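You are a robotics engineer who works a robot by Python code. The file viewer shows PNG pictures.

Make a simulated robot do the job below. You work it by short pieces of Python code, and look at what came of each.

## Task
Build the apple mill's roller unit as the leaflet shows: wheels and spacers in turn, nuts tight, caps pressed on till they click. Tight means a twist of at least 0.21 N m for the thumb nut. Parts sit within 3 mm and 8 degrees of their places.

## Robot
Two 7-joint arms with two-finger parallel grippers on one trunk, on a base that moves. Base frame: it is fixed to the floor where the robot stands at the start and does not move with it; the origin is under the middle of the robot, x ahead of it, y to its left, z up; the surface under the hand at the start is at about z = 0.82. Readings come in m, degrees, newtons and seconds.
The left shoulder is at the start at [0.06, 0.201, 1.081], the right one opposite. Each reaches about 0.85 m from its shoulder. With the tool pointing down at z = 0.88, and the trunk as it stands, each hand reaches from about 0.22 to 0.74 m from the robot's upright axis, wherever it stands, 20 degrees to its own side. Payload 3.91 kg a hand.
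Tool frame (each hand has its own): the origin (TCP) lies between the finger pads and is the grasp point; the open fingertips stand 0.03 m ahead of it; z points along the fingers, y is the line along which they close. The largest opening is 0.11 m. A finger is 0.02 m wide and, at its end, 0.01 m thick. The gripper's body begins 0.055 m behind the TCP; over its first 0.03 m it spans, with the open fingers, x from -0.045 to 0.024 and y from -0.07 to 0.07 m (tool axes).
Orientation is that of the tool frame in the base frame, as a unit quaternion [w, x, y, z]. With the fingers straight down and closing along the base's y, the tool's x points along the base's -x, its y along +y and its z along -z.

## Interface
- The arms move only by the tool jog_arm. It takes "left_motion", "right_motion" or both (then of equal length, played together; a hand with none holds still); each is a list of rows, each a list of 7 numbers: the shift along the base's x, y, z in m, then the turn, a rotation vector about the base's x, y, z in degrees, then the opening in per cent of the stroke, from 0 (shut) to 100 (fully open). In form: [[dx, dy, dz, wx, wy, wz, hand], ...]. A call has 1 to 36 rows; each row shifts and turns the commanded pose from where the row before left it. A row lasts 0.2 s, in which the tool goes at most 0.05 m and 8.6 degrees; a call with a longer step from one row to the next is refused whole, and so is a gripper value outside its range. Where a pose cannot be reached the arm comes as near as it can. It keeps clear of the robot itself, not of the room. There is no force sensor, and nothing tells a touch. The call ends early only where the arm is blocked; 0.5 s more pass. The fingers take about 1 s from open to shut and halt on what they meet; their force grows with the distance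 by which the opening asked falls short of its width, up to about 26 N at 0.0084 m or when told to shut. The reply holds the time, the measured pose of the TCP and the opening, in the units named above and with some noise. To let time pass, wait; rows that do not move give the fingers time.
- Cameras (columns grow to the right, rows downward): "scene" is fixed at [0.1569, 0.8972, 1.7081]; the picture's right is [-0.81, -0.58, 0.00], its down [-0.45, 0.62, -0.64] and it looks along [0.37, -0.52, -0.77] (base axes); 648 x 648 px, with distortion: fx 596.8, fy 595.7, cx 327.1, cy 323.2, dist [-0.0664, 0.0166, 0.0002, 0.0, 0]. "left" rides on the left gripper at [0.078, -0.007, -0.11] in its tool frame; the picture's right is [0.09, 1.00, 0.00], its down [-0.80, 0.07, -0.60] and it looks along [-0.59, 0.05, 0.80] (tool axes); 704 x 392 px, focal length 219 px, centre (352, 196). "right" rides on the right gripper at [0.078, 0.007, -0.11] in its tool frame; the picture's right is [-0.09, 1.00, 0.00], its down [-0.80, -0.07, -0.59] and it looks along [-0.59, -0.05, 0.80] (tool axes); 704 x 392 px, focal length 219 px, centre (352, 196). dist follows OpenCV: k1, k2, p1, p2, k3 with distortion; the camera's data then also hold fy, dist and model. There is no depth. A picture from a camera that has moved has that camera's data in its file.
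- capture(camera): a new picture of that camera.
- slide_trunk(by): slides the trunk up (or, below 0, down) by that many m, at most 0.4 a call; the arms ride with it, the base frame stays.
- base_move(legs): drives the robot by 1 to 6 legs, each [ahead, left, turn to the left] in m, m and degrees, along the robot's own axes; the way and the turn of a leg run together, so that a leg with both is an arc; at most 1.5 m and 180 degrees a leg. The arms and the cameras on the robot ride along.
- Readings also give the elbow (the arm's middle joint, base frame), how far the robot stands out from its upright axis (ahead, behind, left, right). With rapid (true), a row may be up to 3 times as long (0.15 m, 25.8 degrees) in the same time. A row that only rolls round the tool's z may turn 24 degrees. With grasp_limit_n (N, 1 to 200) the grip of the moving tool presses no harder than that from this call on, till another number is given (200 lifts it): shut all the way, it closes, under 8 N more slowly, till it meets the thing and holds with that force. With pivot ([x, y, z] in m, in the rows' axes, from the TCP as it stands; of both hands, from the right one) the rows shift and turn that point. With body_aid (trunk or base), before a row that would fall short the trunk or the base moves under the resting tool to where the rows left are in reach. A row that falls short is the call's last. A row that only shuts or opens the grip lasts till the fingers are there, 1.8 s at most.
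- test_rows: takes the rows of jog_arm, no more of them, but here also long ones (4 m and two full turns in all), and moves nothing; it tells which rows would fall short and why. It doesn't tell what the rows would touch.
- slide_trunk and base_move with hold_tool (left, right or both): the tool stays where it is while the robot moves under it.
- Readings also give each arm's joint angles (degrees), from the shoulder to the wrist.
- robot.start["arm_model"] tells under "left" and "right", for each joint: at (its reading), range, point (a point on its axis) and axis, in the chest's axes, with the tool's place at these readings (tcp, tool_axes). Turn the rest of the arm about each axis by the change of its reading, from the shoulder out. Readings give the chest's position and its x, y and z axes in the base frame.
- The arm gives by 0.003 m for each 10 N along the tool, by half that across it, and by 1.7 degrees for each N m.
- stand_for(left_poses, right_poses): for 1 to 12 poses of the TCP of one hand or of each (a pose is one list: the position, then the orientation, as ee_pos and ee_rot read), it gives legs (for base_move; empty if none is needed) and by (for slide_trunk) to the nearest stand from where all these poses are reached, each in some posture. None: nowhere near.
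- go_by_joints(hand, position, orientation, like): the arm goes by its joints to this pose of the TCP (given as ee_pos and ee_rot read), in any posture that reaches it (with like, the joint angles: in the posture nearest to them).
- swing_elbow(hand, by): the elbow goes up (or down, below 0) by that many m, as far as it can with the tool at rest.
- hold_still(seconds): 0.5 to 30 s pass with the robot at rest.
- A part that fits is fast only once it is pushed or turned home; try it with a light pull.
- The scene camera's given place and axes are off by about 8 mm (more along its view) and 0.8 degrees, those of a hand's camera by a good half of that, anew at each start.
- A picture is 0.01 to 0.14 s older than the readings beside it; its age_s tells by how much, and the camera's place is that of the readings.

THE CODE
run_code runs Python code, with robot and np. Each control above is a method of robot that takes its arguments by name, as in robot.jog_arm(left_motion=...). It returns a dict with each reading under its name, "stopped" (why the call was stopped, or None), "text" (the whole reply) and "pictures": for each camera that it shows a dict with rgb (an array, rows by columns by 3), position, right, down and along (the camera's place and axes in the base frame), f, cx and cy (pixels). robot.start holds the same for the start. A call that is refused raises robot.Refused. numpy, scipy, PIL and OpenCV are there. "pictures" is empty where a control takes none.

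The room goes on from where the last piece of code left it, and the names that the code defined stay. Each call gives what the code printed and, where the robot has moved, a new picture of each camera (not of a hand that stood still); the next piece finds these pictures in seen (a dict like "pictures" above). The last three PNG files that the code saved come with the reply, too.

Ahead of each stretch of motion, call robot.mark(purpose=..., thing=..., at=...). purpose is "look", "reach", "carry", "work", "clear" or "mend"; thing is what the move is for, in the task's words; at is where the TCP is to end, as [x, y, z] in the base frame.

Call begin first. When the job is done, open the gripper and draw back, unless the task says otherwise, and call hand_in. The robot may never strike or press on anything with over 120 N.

Request:
begin()

```text
The code runs in /workdir/runs/start0.
clock: 0.0
left_ee_pos: [0.2848, 0.3428, 1.1702]
left_ee_rot: [-0.001, 0.0, 1.0, -0.001]
left_width: 0.1103
left_joint angles: [2.5, -14.9, -4.0, 104.9, -20.9, 87.8, -6.0]
left_elbow: [-0.0262, 0.31, 1.388]
right_ee_pos: [0.4436, 0.0268, 1.0961]
right_ee_rot: [-0.001, 0.0, 1.0, -0.001]
right_width: 0.1098
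right_joint angles: [-33.6, 36.8, 5.3, 80.2, -19.3, 76.7, 45.0]
right_elbow: [0.226, -0.1896, 1.3749]
trunk travel left (down, up): [-0.525, 0.065]
robot x, y, heading: [-0.0033, 0.0036, -0.1]
stands out: [0.498, 0.287, 0.413, 0.297]
chest position: [0.0012, 0.0015, 1.0811]
chest axes: [[1.0, 0.0, -0.0012], [0.0, 1.0, -0.0008], [0.0012, 0.0008, 1.0]]
at 0 s; pictures: scene, right, left
```

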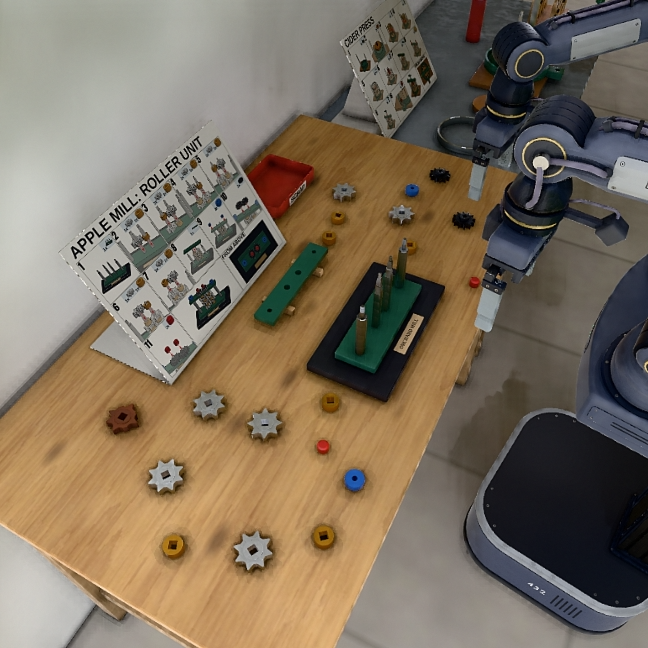

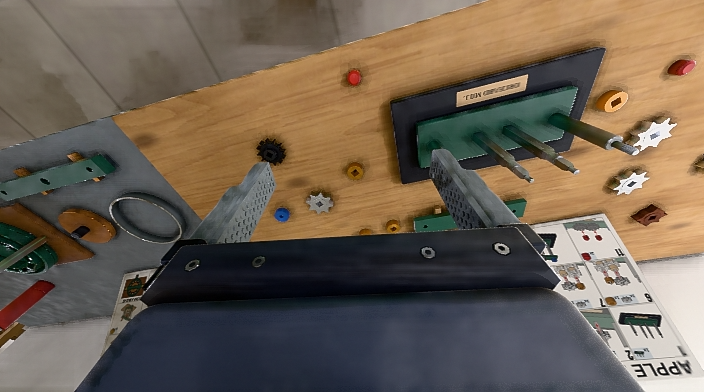

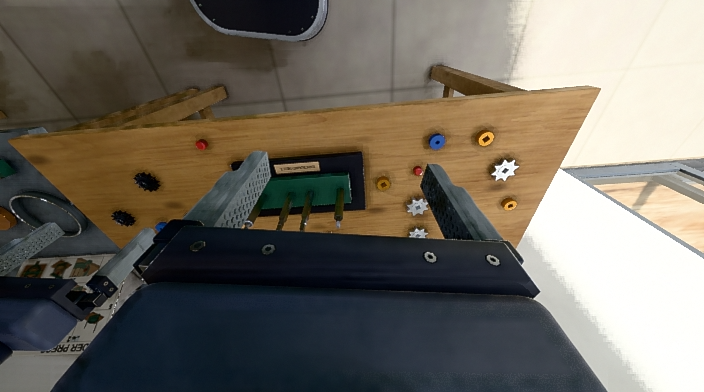

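```python
import cv2, json
from PIL import Image
print(robot.start.keys())
for k,v in robot.start.items():
    if k!='pictures': print(k, v)
for c,p in robot.start['pictures'].items():
    print(c,{k:v for k,v in p.items() if k!='rgb'})
def crop(img,x0,y0,x1,y1,s,name):
    im=Image.fromarray(img[y0:y1,x0:x1]).resize((int((x1-x0)*s),int((y1-y0)*s)),Image.LANCZOS); im.save(name)
S=robot.start['pictures']['scene']['rgb']
crop(S,50,110,300,390,4.5,'a.png')
crop(S,230,150,500,420,4,'b.png')
crop(S,90,370,390,590,4,'c.png')
```

```text
dict_keys(['stopped', 'text', 'clock', 'left_ee_pos', 'left_ee_rot', 'left_width', 'left_joint angles', 'left_elbow', 'right_ee_pos', 'right_ee_rot', 'right_width', 'right_joint angles', 'right_elbow', 'trunk travel left (down, up)', 'robot x, y, heading', 'stands out', 'chest position', 'chest axes', 'pictures', 'arm_model'])
stopped None
text clock: 0.0
left_ee_pos: [0.2848, 0.3428, 1.1702]
left_ee_rot: [-0.001, 0.0, 1.0, -0.001]
left_width: 0.1103
left_joint angles: [2.5, -14.9, -4.0, 104.9, -20.9, 87.8, -6.0]
left_elbow: [-0.0262, 0.31, 1.388]
right_ee_pos: [0.4436, 0.0268, 1.0961]
right_ee_rot: [-0.001, 0.0, 1.0, -0.001]
right_width: 0.1098
right_joint angles: [-33.6, 36.8, 5.3, 80.2, -19.3, 76.7, 45.0]
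right_elbow: [0.226, -0.1896, 1.3749]
trunk travel left (down, up): [-0.525, 0.065]
robot x, y, heading: [-0.0033, 0.0036, -0.1]
stands out: [0.498, 0.287, 0.413, 0.297]
chest position: [0.0012, 0.0015, 1.0811]
chest axes: [[1.0, 0.0, -0.0012], [0.0, 1.0, -0.0008], [0.0012, 0.0008, 1.0]]
clock 0.0
left_ee_pos [0.2848, 0.3428, 1.1702]
left_ee_rot [-0.001, 0.0, 1.0, -0.001]
left_width 0.1103
left_joint angles [2.5, -14.9, -4.0, 104.9, -20.9, 87.8, -6.0]
left_elbow [-0.0262, 0.31, 1.388]
right_ee_pos [0.4436, 0.0268, 1.0961]
right_ee_rot [-0.001, 0.0, 1.0, -0.001]
right_width 0.1098
right_joint angles [-33.6, 36.8, 5.3, 80.2, -19.3, 76.7, 45.0]
right_elbow [0.226, -0.1896, 1.3749]
trunk travel left (down, up) [-0.525, 0.065]
robot x, y, heading [-0.0033, 0.0036, -0.1]
stands out [0.498, 0.287, 0.413, 0.297]
chest position [0.0012, 0.0015, 1.0811]
chest axes [[1.0, 0.0, -0.0012], [0.0, 1.0, -0.0008], [0.0012, 0.0008, 1.0]]
arm_model {'left': {'at': [2.53, -14.85, -4.0, 104.86, -20.93, 87.77, -6.01], 'range': [[-129.0, 129.0], [-84.0, 118.0], [-147.0, 147.0], [2.0, 152.0], [-164.0, 164.0], [-115.0, 115.0], [-172.0, 172.0]], 'point': [[0.0589, 0.1455, -0.1508], [0.0587, 0.2005, 0.0005], [0.0326, 0.233, 0.0929], [-0.0282, 0.3087, 0.3087], [0.071, 0.3191, 0.3049], [0.2818, 0.3413, 0.2969], [0.2819, 0.3413, 0.2269]], 'axis': [[-0.0011, 0.3421, 0.9397], [-0.0438, 0.9387, -0.3418], [0.2572, -0.32, -0.9118], [-0.1111, 0.9275, -0.3569], [-0.9938, -0.1046, 0.0377], [-0.1046, 0.9945, 0.0001], [-0.0013, -0.0002, 1.0]], 'slides': [False, False, False, False, False, False, False], 'tcp': [0.2821, 0.3414, 0.0919], 'tool_axes': [[-1.0, 0.0001, -0.0013], [0.0001, 1.0, 0.0002], [0.0013, 0.0002, -1.0]]}, 'right': {'at': [-33.6, 36.77, 5.31, 80.23, -19.34, 76.72, 44.95], 'range': [[-129.0, 129.0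], [-84.0, 118.0], [-147.0, 147.0], [2.0, 152.0], [-164.0, 164.0], [-115.0, 115.0], [-172.0, 172.0]], 'point': [[0.0589, -0.147, -0.151], [0.0587, -0.2023, 0.0001], [0.1091, -0.1987, 0.088], [0.2268, -0.1902, 0.2931], [0.2956, -0.1215, 0.2703], [0.4418, 0.0244, 0.2219], [0.4419, 0.0245, 0.1519]], 'axis': [[0.0011, 0.3437, -0.9391], [-0.5538, 0.7821, 0.2856], [0.4975, 0.0358, 0.8668], [-0.6133, 0.7212, 0.3222], [0.6891, 0.6879, -0.2282], [-0.7065, 0.7077, -0.0002], [0.0013, 0.001, -1.0]], 'slides': [False, False, False, False, False, False, False], 'tcp': [0.4421, 0.0246, 0.0169], 'tool_axes': [[-1.0, 0.0, -0.0013], [0.0, 1.0, 0.001], [0.0013, 0.001, -1.0]]}}
scene {'position': array([0.1569, 0.8972, 1.7081]), 'right': array([-0.8118, -0.5839,  0.    ]), 'down': array([-0.449 ,  0.6242, -0.6394]), 'along': array([ 0.3733, -0.5191, -0.7689]), 'f': 596.8, 'cx': 327.1, 'cy': 323.2, 'fy': 595.7, 'dist': array([-0.0664,  0.0166,  0.0002,  0.    ,  0.    ]), 'model': 'radial', 'age_s': 0.055}
right {'position': array([0.3672, 0.0336, 1.2066]), 'right': array([ 0.0874,  0.9961, -0.0018]), 'down': array([ 0.8019, -0.0693,  0.5934]), 'along': array([ 0.5911, -0.0533, -0.8048]), 'f': 219.1, 'cx': 352.0, 'cy': 196.0, 'age_s': 0.024}
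left {'position': array([0.2069, 0.3366, 1.2819]), 'right': array([-0.0878,  0.9961, -0.0033]), 'down': array([0.8025, 0.0727, 0.5922]), 'along': array([ 0.5902,  0.0493, -0.8058]), 'f': 219.1, 'cx': 352.0, 'cy': 196.0, 'age_s': 0.045}
at 0 s; pictures: a.png, b.png, c.png
```

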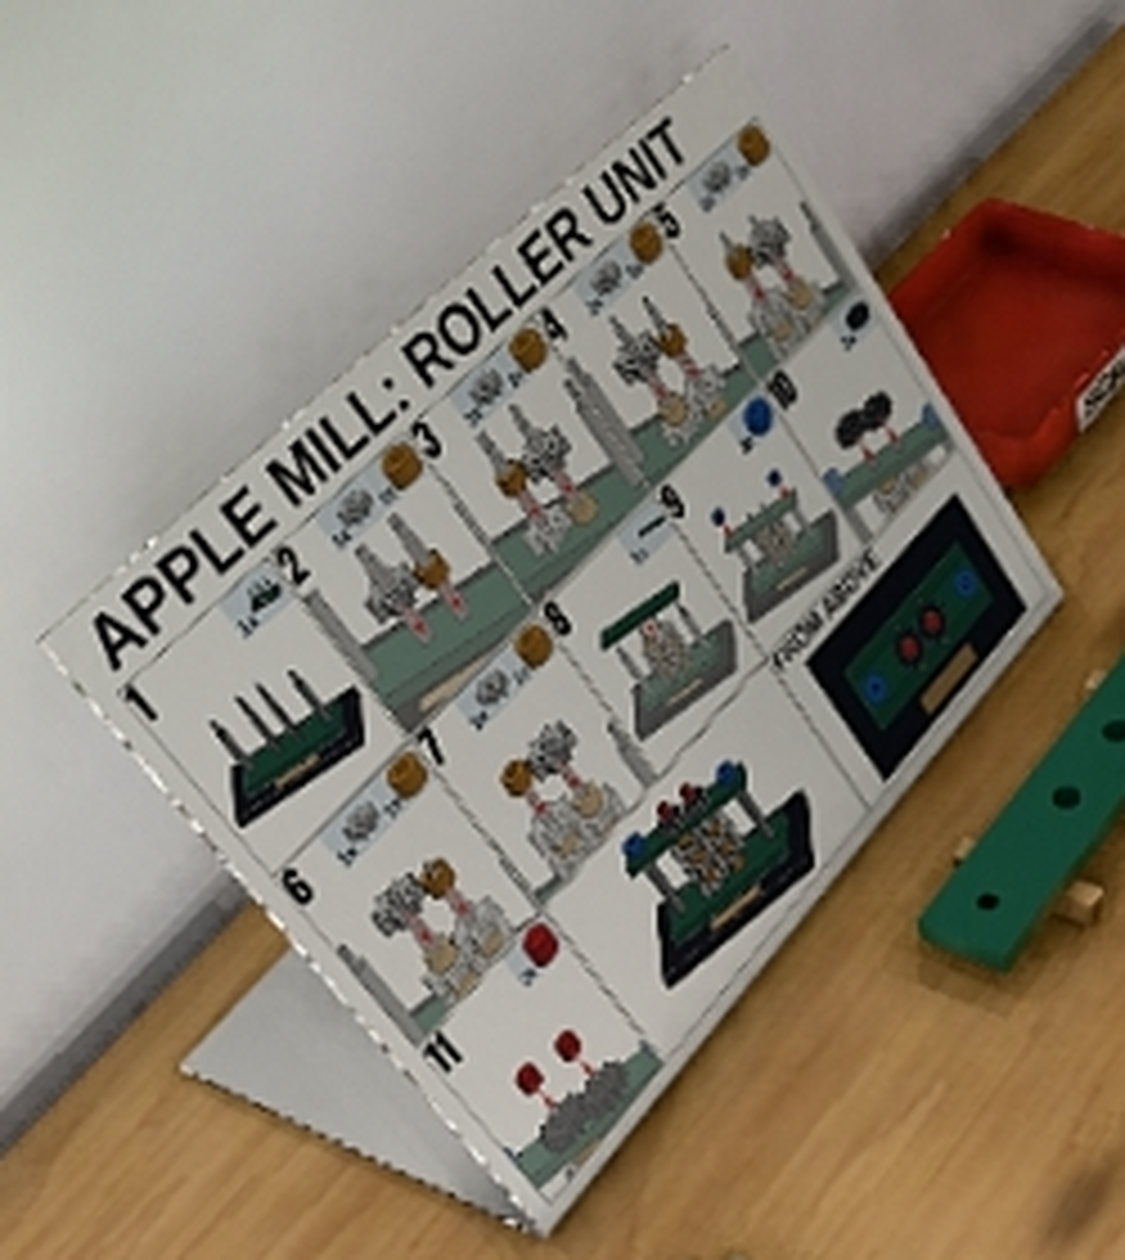

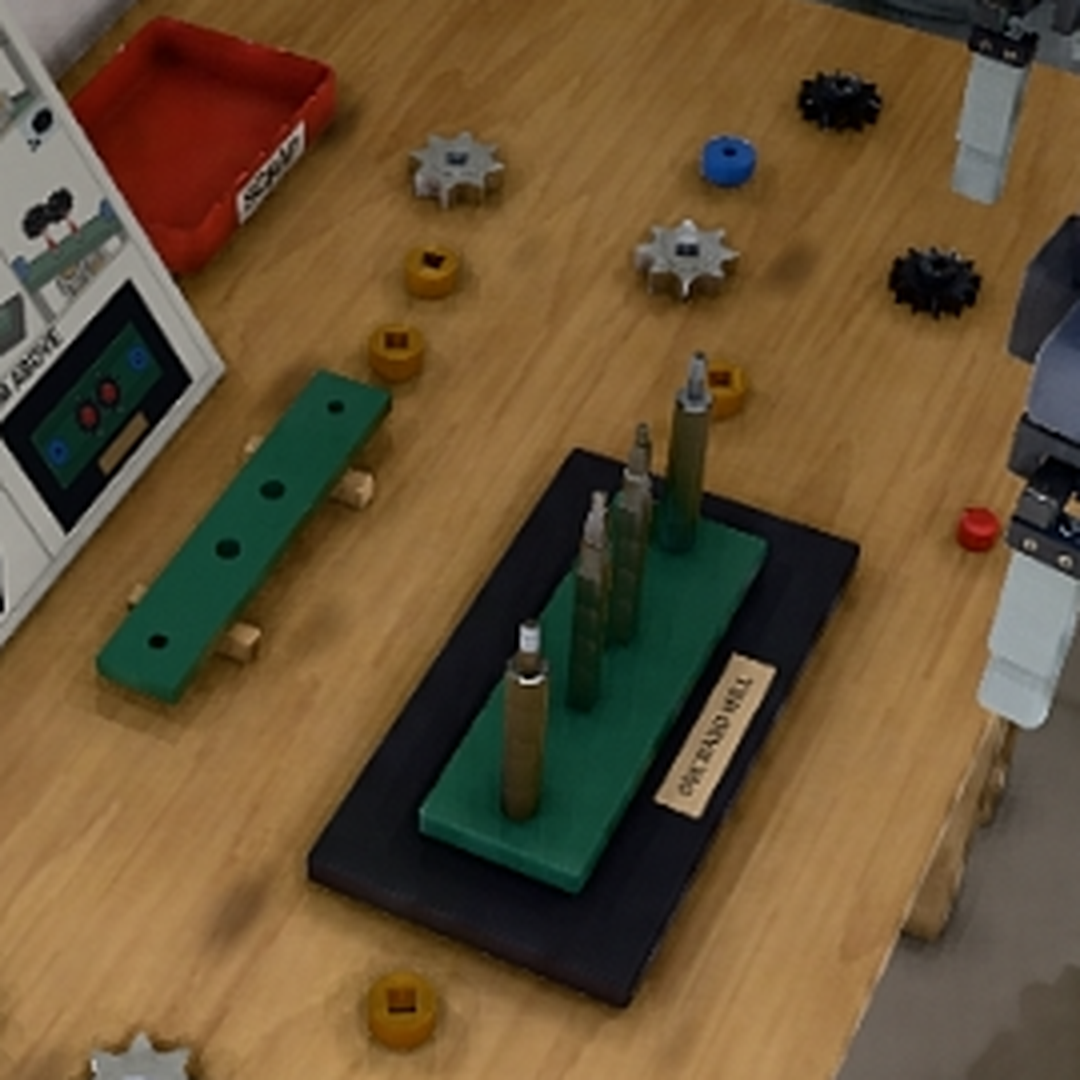

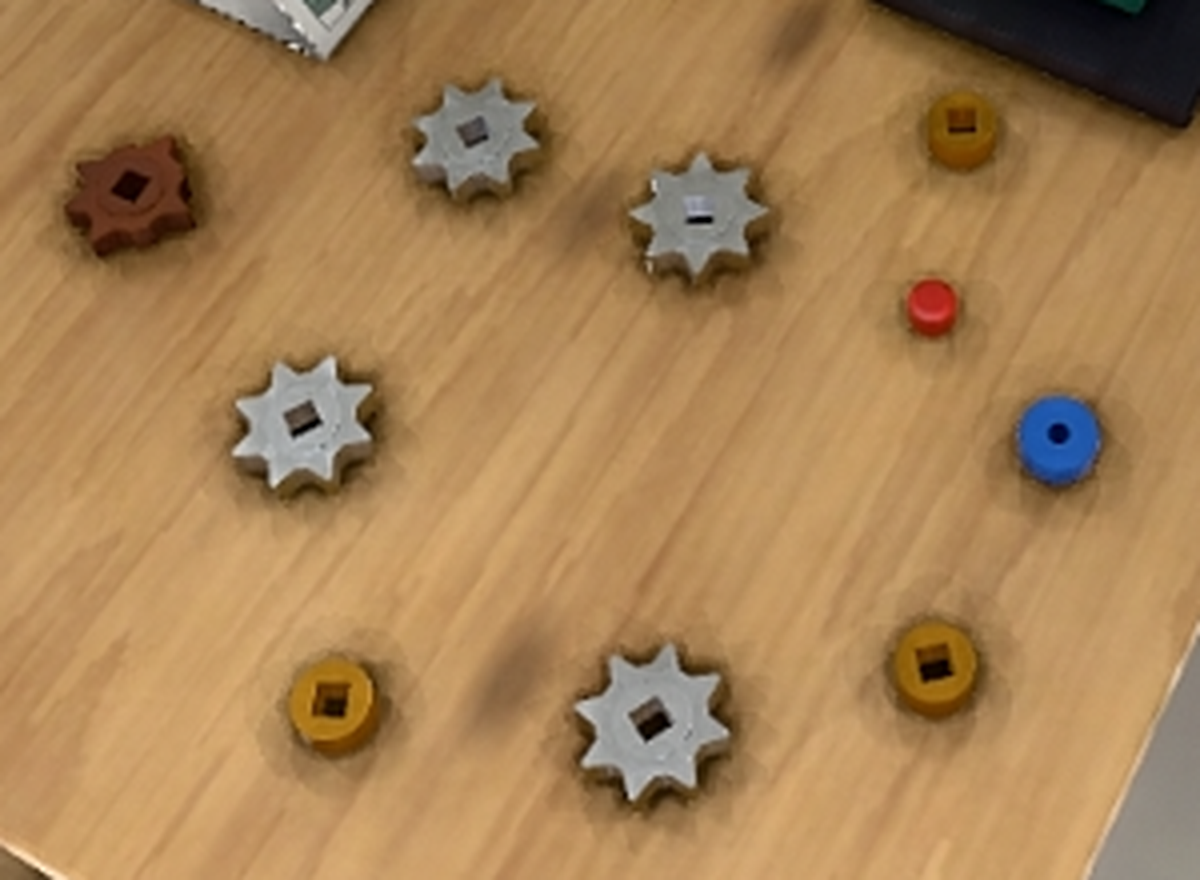

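```python
def avgcap(cam,n=6):
    ims=[];P=None
    for i in range(n):
        r=robot.capture(camera=cam); P=r['pictures'][cam]; ims.append(P['rgb'].astype(np.float32))
    P=dict(P); P['rgb']=np.clip(np.mean(ims,0)+0.5,0,255).astype(np.uint8); P['f32']=np.mean(ims,0)
    return P, ims
SC,ims=avgcap('scene',10)
print(np.std(np.array(ims),0).mean(), robot.capture(camera='scene')['clock'])
S=SC['rgb']
src=np.float32([[50+38/4.5,110+638/4.5],[50+728/4.5,110+45/4.5],[50+1062/4.5,110+597/4.5],[50+548/4.5,110+1235/4.5]])-0.5
dst=np.float32([[0,0],[1500,0],[1500,1100],[0,1100]])
H=cv2.getPerspectiveTransform(src,dst)
Image.fromarray(cv2.warpPerspective(S,H,(1500,1100),flags=cv2.INTER_LANCZOS4)).save('a.png')
R0,_=avgcap('right',6); L0,_=avgcap('left',6)
crop(R0['rgb'],380,20,704,392,3.5,'b.png')
crop(L0['rgb'],100,110,560,260,3.3,'c.png')
```

```text
Traceback (most recent call last):
  File "code2", line 9, in <module>
    print(np.std(np.array(ims),0).mean(), robot.capture(camera='scene')['clock'])
                                          ~~~~~~~~~~~~~~~~~~~~~~~~~~~~~^^^^^^^^^
KeyError: 'clock'
at 0 s; pictures: none, as the robot has not moved
```

```python
print(np.std(np.array(ims),0).mean())
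S=SC['rgb']
src=np.float32([[50+38/4.5,110+638/4.5],[50+728/4.5,110+45/4.5],[50+1062/4.5,110+597/4.5],[50+548/4.5,110+1235/4.5]])-0.5
dst=np.float32([[0,0],[1500,0],[1500,1100],[0,1100]])
H=cv2.getPerspectiveTransform(src,dst)
Image.fromarray(cv2.warpPerspective(S,H,(1500,1100),flags=cv2.INTER_LANCZOS4)).save('a.png')
R0,_=avgcap('right',6); L0,_=avgcap('left',6)
crop(R0['rgb'],380,20,704,392,3.5,'b.png')
crop(L0['rgb'],100,110,560,260,3.3,'c.png')
print({k:v for k,v in R0.items() if k not in('rgb','f32')})
```

```text
0.70464945
{'position': array([0.3672, 0.0336, 1.2066]), 'right': array([ 0.0874,  0.9961, -0.0018]), 'down': array([ 0.8019, -0.0693,  0.5934]), 'along': array([ 0.5911, -0.0533, -0.8048]), 'f': 219.1, 'cx': 352.0, 'cy': 196.0, 'age_s': 0.024}
at 0 s; pictures: a.png, b.png, c.png
```

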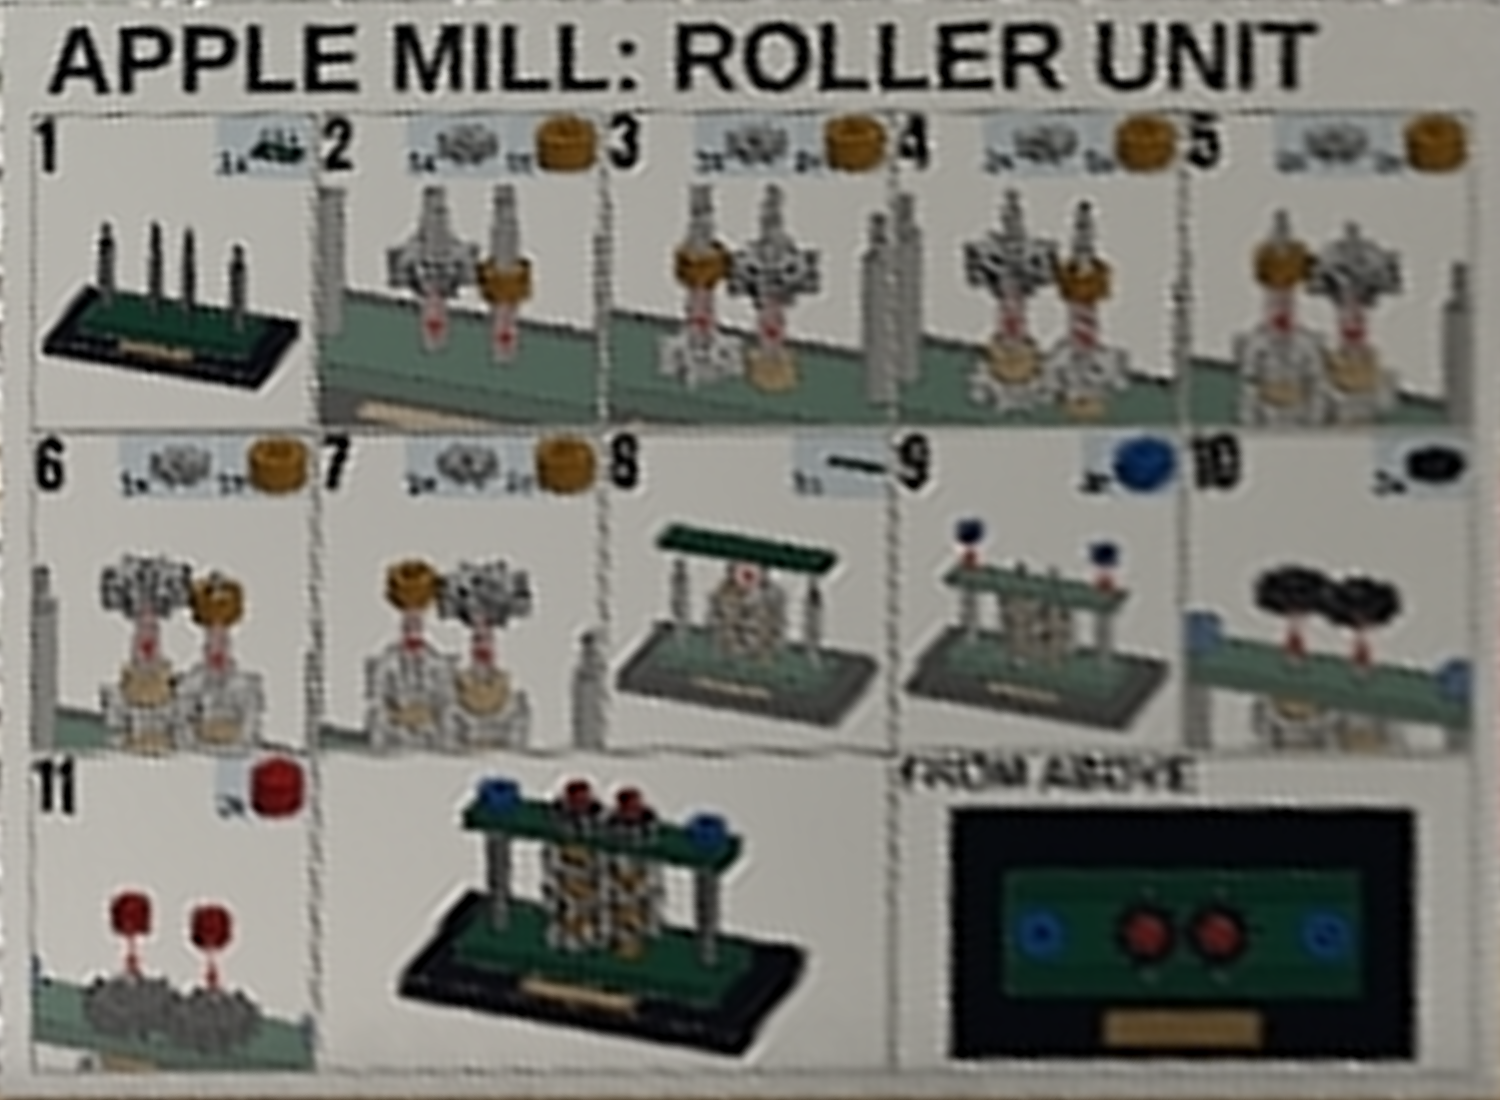

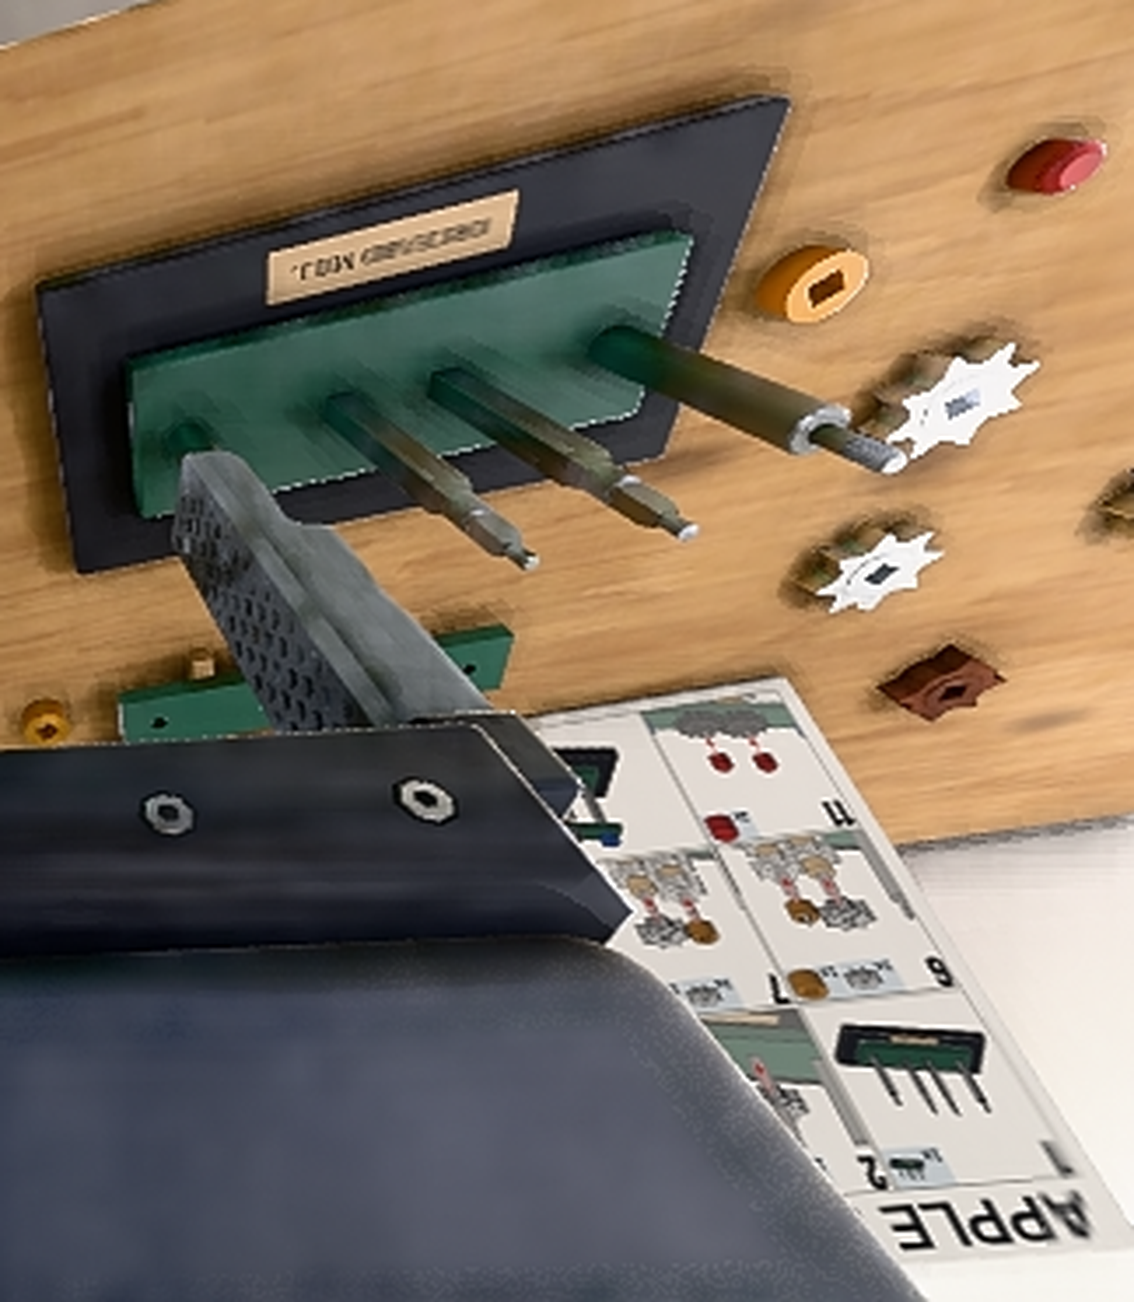

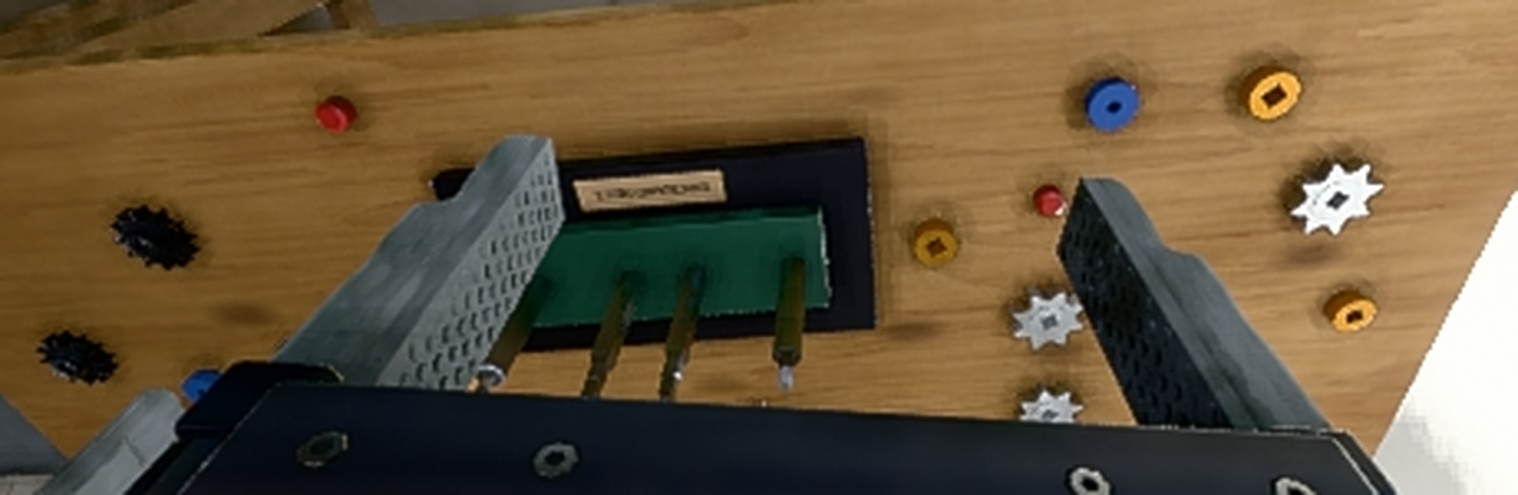

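```python
from scipy.spatial.transform import Rotation as Rot
from scipy.optimize import least_squares
np.set_printoptions(precision=4,suppress=True,linewidth=160)
def camR(P):
    M=np.array([P['right'],P['down'],P['along']],float).T
    U,_,Vt=np.linalg.svd(M); return U@Vt
def proj(P,X):
    X=np.atleast_2d(X); c=(X-P['position'])@camR(P)
    x=c[:,0]/c[:,2]; y=c[:,1]/c[:,2]
    if 'dist' in P:
        k1,k2,p1,p2,k3=P['dist']; r2=x*x+y*y; d=1+k1*r2+k2*r2*r2
        x,y=x*d+2*p1*x*y+p2*(r2+2*x*x), y*d+p1*(r2+2*y*y)+2*p2*x*y
    return np.c_[P['f']*x+P['cx'],P.get('fy',P['f'])*y+P['cy']]
def ray(P,uv):
    uv=np.atleast_2d(np.array(uv,float))
    x=(uv[:,0]-P['cx'])/P['f']; y=(uv[:,1]-P['cy'])/P.get('fy',P['f'])
    if 'dist' in P:
        k1,k2,p1,p2,k3=P['dist']; x0,y0=x.copy(),y.copy()
        for i in range(10):
            r2=x*x+y*y; d=1+k1*r2+k2*r2*r2
            x=(x0-2*p1*x*y-p2*(r2+2*x*x))/d; y=(y0-p1*(r2+2*y*y)-2*p2*x*y)/d
    return np.c_[x,y,np.ones_like(x)]@camR(P).T
def onz(P,uv,z):
    d=ray(P,uv); t=(z-P['position'][2])/d[:,2]; return P['position']+d*t[:,None]
def tri(obs):
    A=np.zeros((3,3));b=np.zeros(3)
    for P,uv in obs:
        d=ray(P,uv)[0]; d/=np.linalg.norm(d); M=np.eye(3)-np.outer(d,d); A+=M; b+=M@P['position']
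    X=np.linalg.solve(A,b); return X,[proj(P,X)[0]-uv for P,uv in obs]
def ortho(P,x0,x1,y0,y1,z,res):
    # top view: picture up = +x, picture left = +y
    xs=np.arange(x1,x0,-res); ys=np.arange(y1,y0,-res)
    Y,X=np.meshgrid(ys,xs); uv=proj(P,np.c_[X.ravel(),Y.ravel(),np.full(X.size,z)]).astype(np.float32)
    return cv2.remap(P['rgb'],uv[:,0].reshape(X.shape),uv[:,1].reshape(X.shape),cv2.INTER_CUBIC)
def zoom(P,cx,cy,w,h,s,grid=10):
    x0=int(cx-w/2);y0=int(cy-h/2)
    M=np.float32([[s,0,-x0*s+(s-1)/2],[0,s,-y0*s+(s-1)/2]])
    im=cv2.warpAffine(P['rgb'],M,(int(w*s),int(h*s)),flags=cv2.INTER_CUBIC)
    if grid:
        for x in range(x0,x0+w):
            if x%grid==0:
                X=int((x-x0+.5)*s); cv2.line(im,(X,0),(X,8),(255,255,0),1); cv2.putText(im,str(x),(X-12,20),0,0.4,(255,255,0),1)
        for y in range(y0,y0+h):
            if y%grid==0:
                Y=int((y-y0+.5)*s); cv2.line(im,(0,Y),(8,Y),(255,255,0),1); cv2.putText(im,str(y),(10,Y+4),0,0.4,(255,255,0),1)
    return im
def sv(im,n): Image.fromarray(im).save(n)
b=lambda x,y:(230+x/4-.5,150+y/4-.5)
c_=lambda x,y:(90+x/4-.5,370+y/4-.5)
rr=lambda x,y:(380+x/3.5-.5,20+y/3.5-.5)
ll=lambda x,y:(100+x/3.3-.5,110+y/3.3-.5)
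F={'postL':[(SC,b(530,625)),(R0,rr(893,461)),(L0,ll(786,384))],
'shL':[(SC,b(599,496)),(R0,rr(687,532))],
'shR':[(SC,b(643,428)),(R0,rr(529,563))],
'gNL':[(SC,b(578,880)),(R0,rr(692,236)),(L0,ll(822,212))],
'gFL':[(SC,b(420,815)),(R0,rr(640,412)),(L0,ll(829,306))],
'gNR':[(SC,b(767,541)),(R0,rr(131,360))],
'kNL':[(SC,b(628,992)),(R0,rr(790,100)),(L0,ll(864,141))],
'kNR':[(SC,b(859,545)),(R0,rr(38,290))],
'S1':[(SC,c_(961,120)),(R0,rr(826,288)),(L0,ll(936,246))],
'W2':[(SC,c_(699,210)),(R0,rr(961,403)),(L0,ll(1049,322))],
'W1':[(SC,c_(472,131)),(R0,rr(880,573))],
'capL':[(SC,c_(932,300)),(R0,rr(1080,164)),(L0,ll(1050,204))],
'nutL':[(SC,c_(1058,433)),(L0,ll(1114,106))],
'S3':[(SC,c_(933,662)),(L0,ll(1274,95))],
'W4':[(SC,c_(650,718)),(L0,ll(1338,201))],
'S2':[(SC,c_(331,699)),(L0,ll(1355,316))],
}
for k,o in F.items():
    X,e=tri(o); print(k,X,np.round(np.array(e).ravel(),1))
sv(ortho(SC,0.3,0.95,-0.5,0.75,0.835,0.0008),'a.png')
sv(zoom(SC,382,300,110,140,9),'b.png')
sv(zoom(R0,550,140,190,110,7),'c.png')
```

```text
postL [0.4948 0.3362 0.9796] [-2.4 -4.5  0.8 -3.5  1.3 -2.3]
shL [0.5048 0.2703 0.9912] [-2.6 -3.   0.9 -6.2]
shR [0.5116 0.2243 0.9919] [-2.6 -3.2  0.7 -6.3]
gNL [0.4532 0.353  0.8537] [-3.  -4.6 -0.3 -3.   1.7 -2.2]
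gFL [0.5293 0.3647 0.8572] [-2.6 -5.3 -0.2 -2.4  1.8 -2.4]
gNR [0.4853 0.1272 0.85  ] [-1.9 -1.5 -0.1 -3.2]
kNL [0.4085 0.3792 0.8366] [-2.7 -4.7 -1.9 -3.9  2.6 -1.4]
kNR [0.4542 0.0863 0.8318] [-2.6 -1.6 -0.4 -4.1]
S1 [0.4857 0.4396 0.8359] [-2.5 -4.5 -1.  -2.5  1.8 -1.7]
W2 [0.5489 0.5404 0.8355] [-2.4 -4.4 -0.7 -2.   1.5 -1.5]
W1 [0.6508 0.5697 0.8341] [-1.9 -2.3  0.4 -2.6]
capL [0.445  0.516  0.8333] [-2.3 -4.6 -2.7 -1.9  2.6 -1.7]
nutL [0.3698 0.5355 0.8285] [-2.8 -3.   1.1 -3. ]
S3 [0.3556 0.6386 0.8249] [-2.5 -2.6  1.1 -2.5]
W4 [0.4266 0.7173 0.8278] [-2.2 -2.7  1.  -2.1]
S2 [0.5258 0.7819 0.829 ] [-1.7 -2.6  0.8 -1.6]
at 0 s; pictures: a.png, b.png, c.png
```

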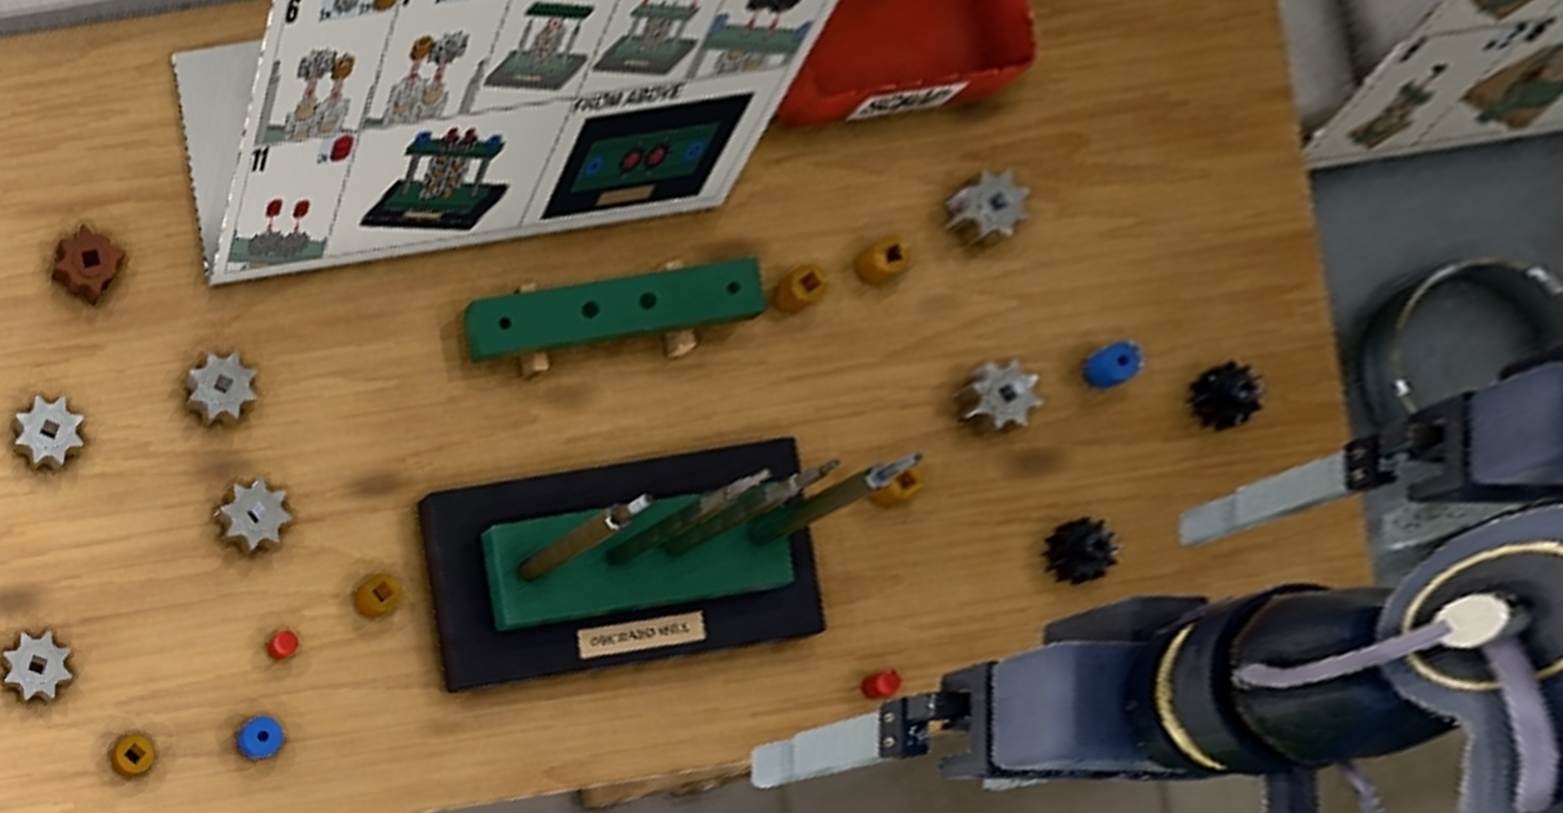

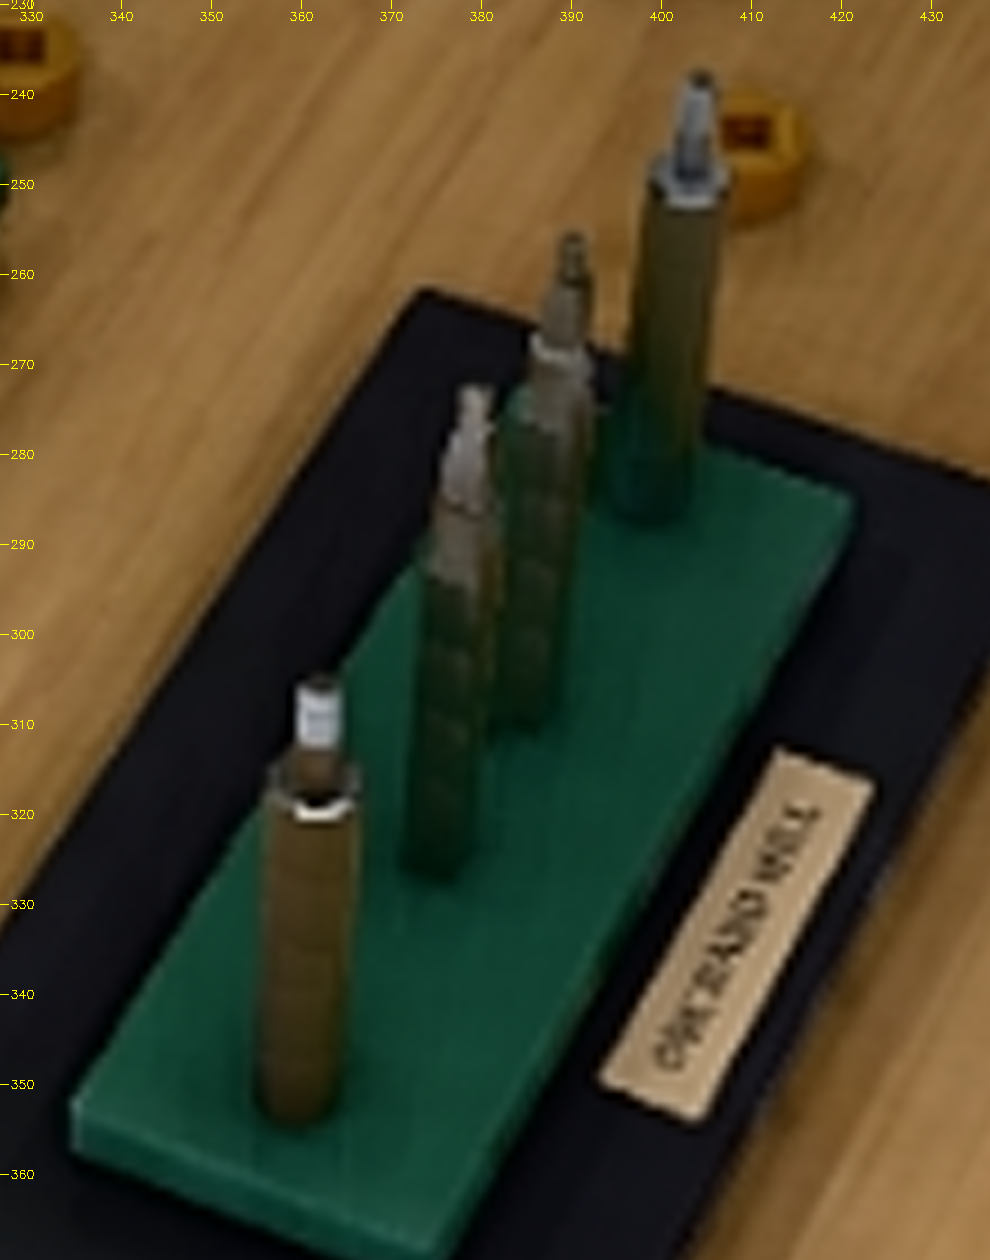

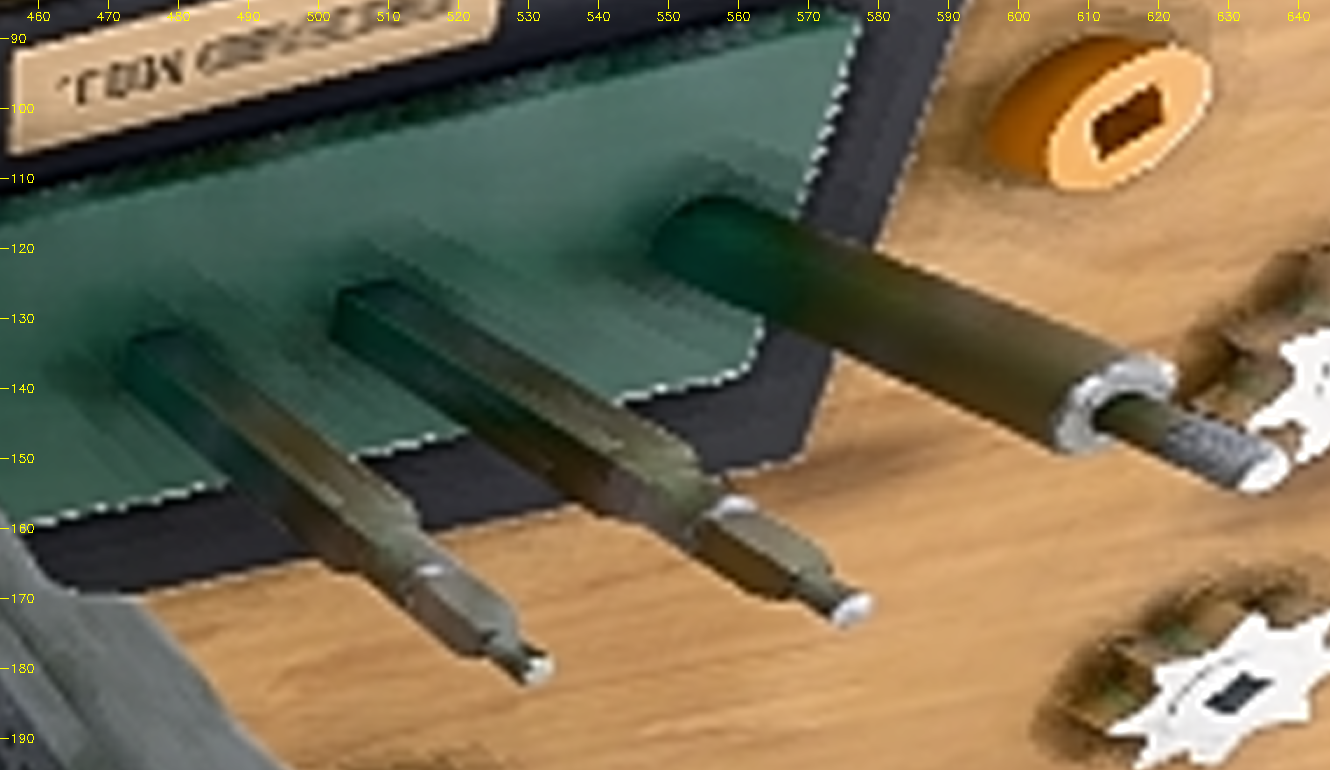

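```python
sv(zoom(R0,330,150,180,190,6),'a.png')
sv(np.vstack([zoom(L0,200,185,200,90,7),zoom(R0,220,190,200,90,7)]),'b.png')
sv(np.vstack([zoom(L0,440,195,200,90,7),zoom(R0,470,190,200,90,7)]),'c.png')
```

```text
at 0 s; pictures: a.png, b.png, c.png
```

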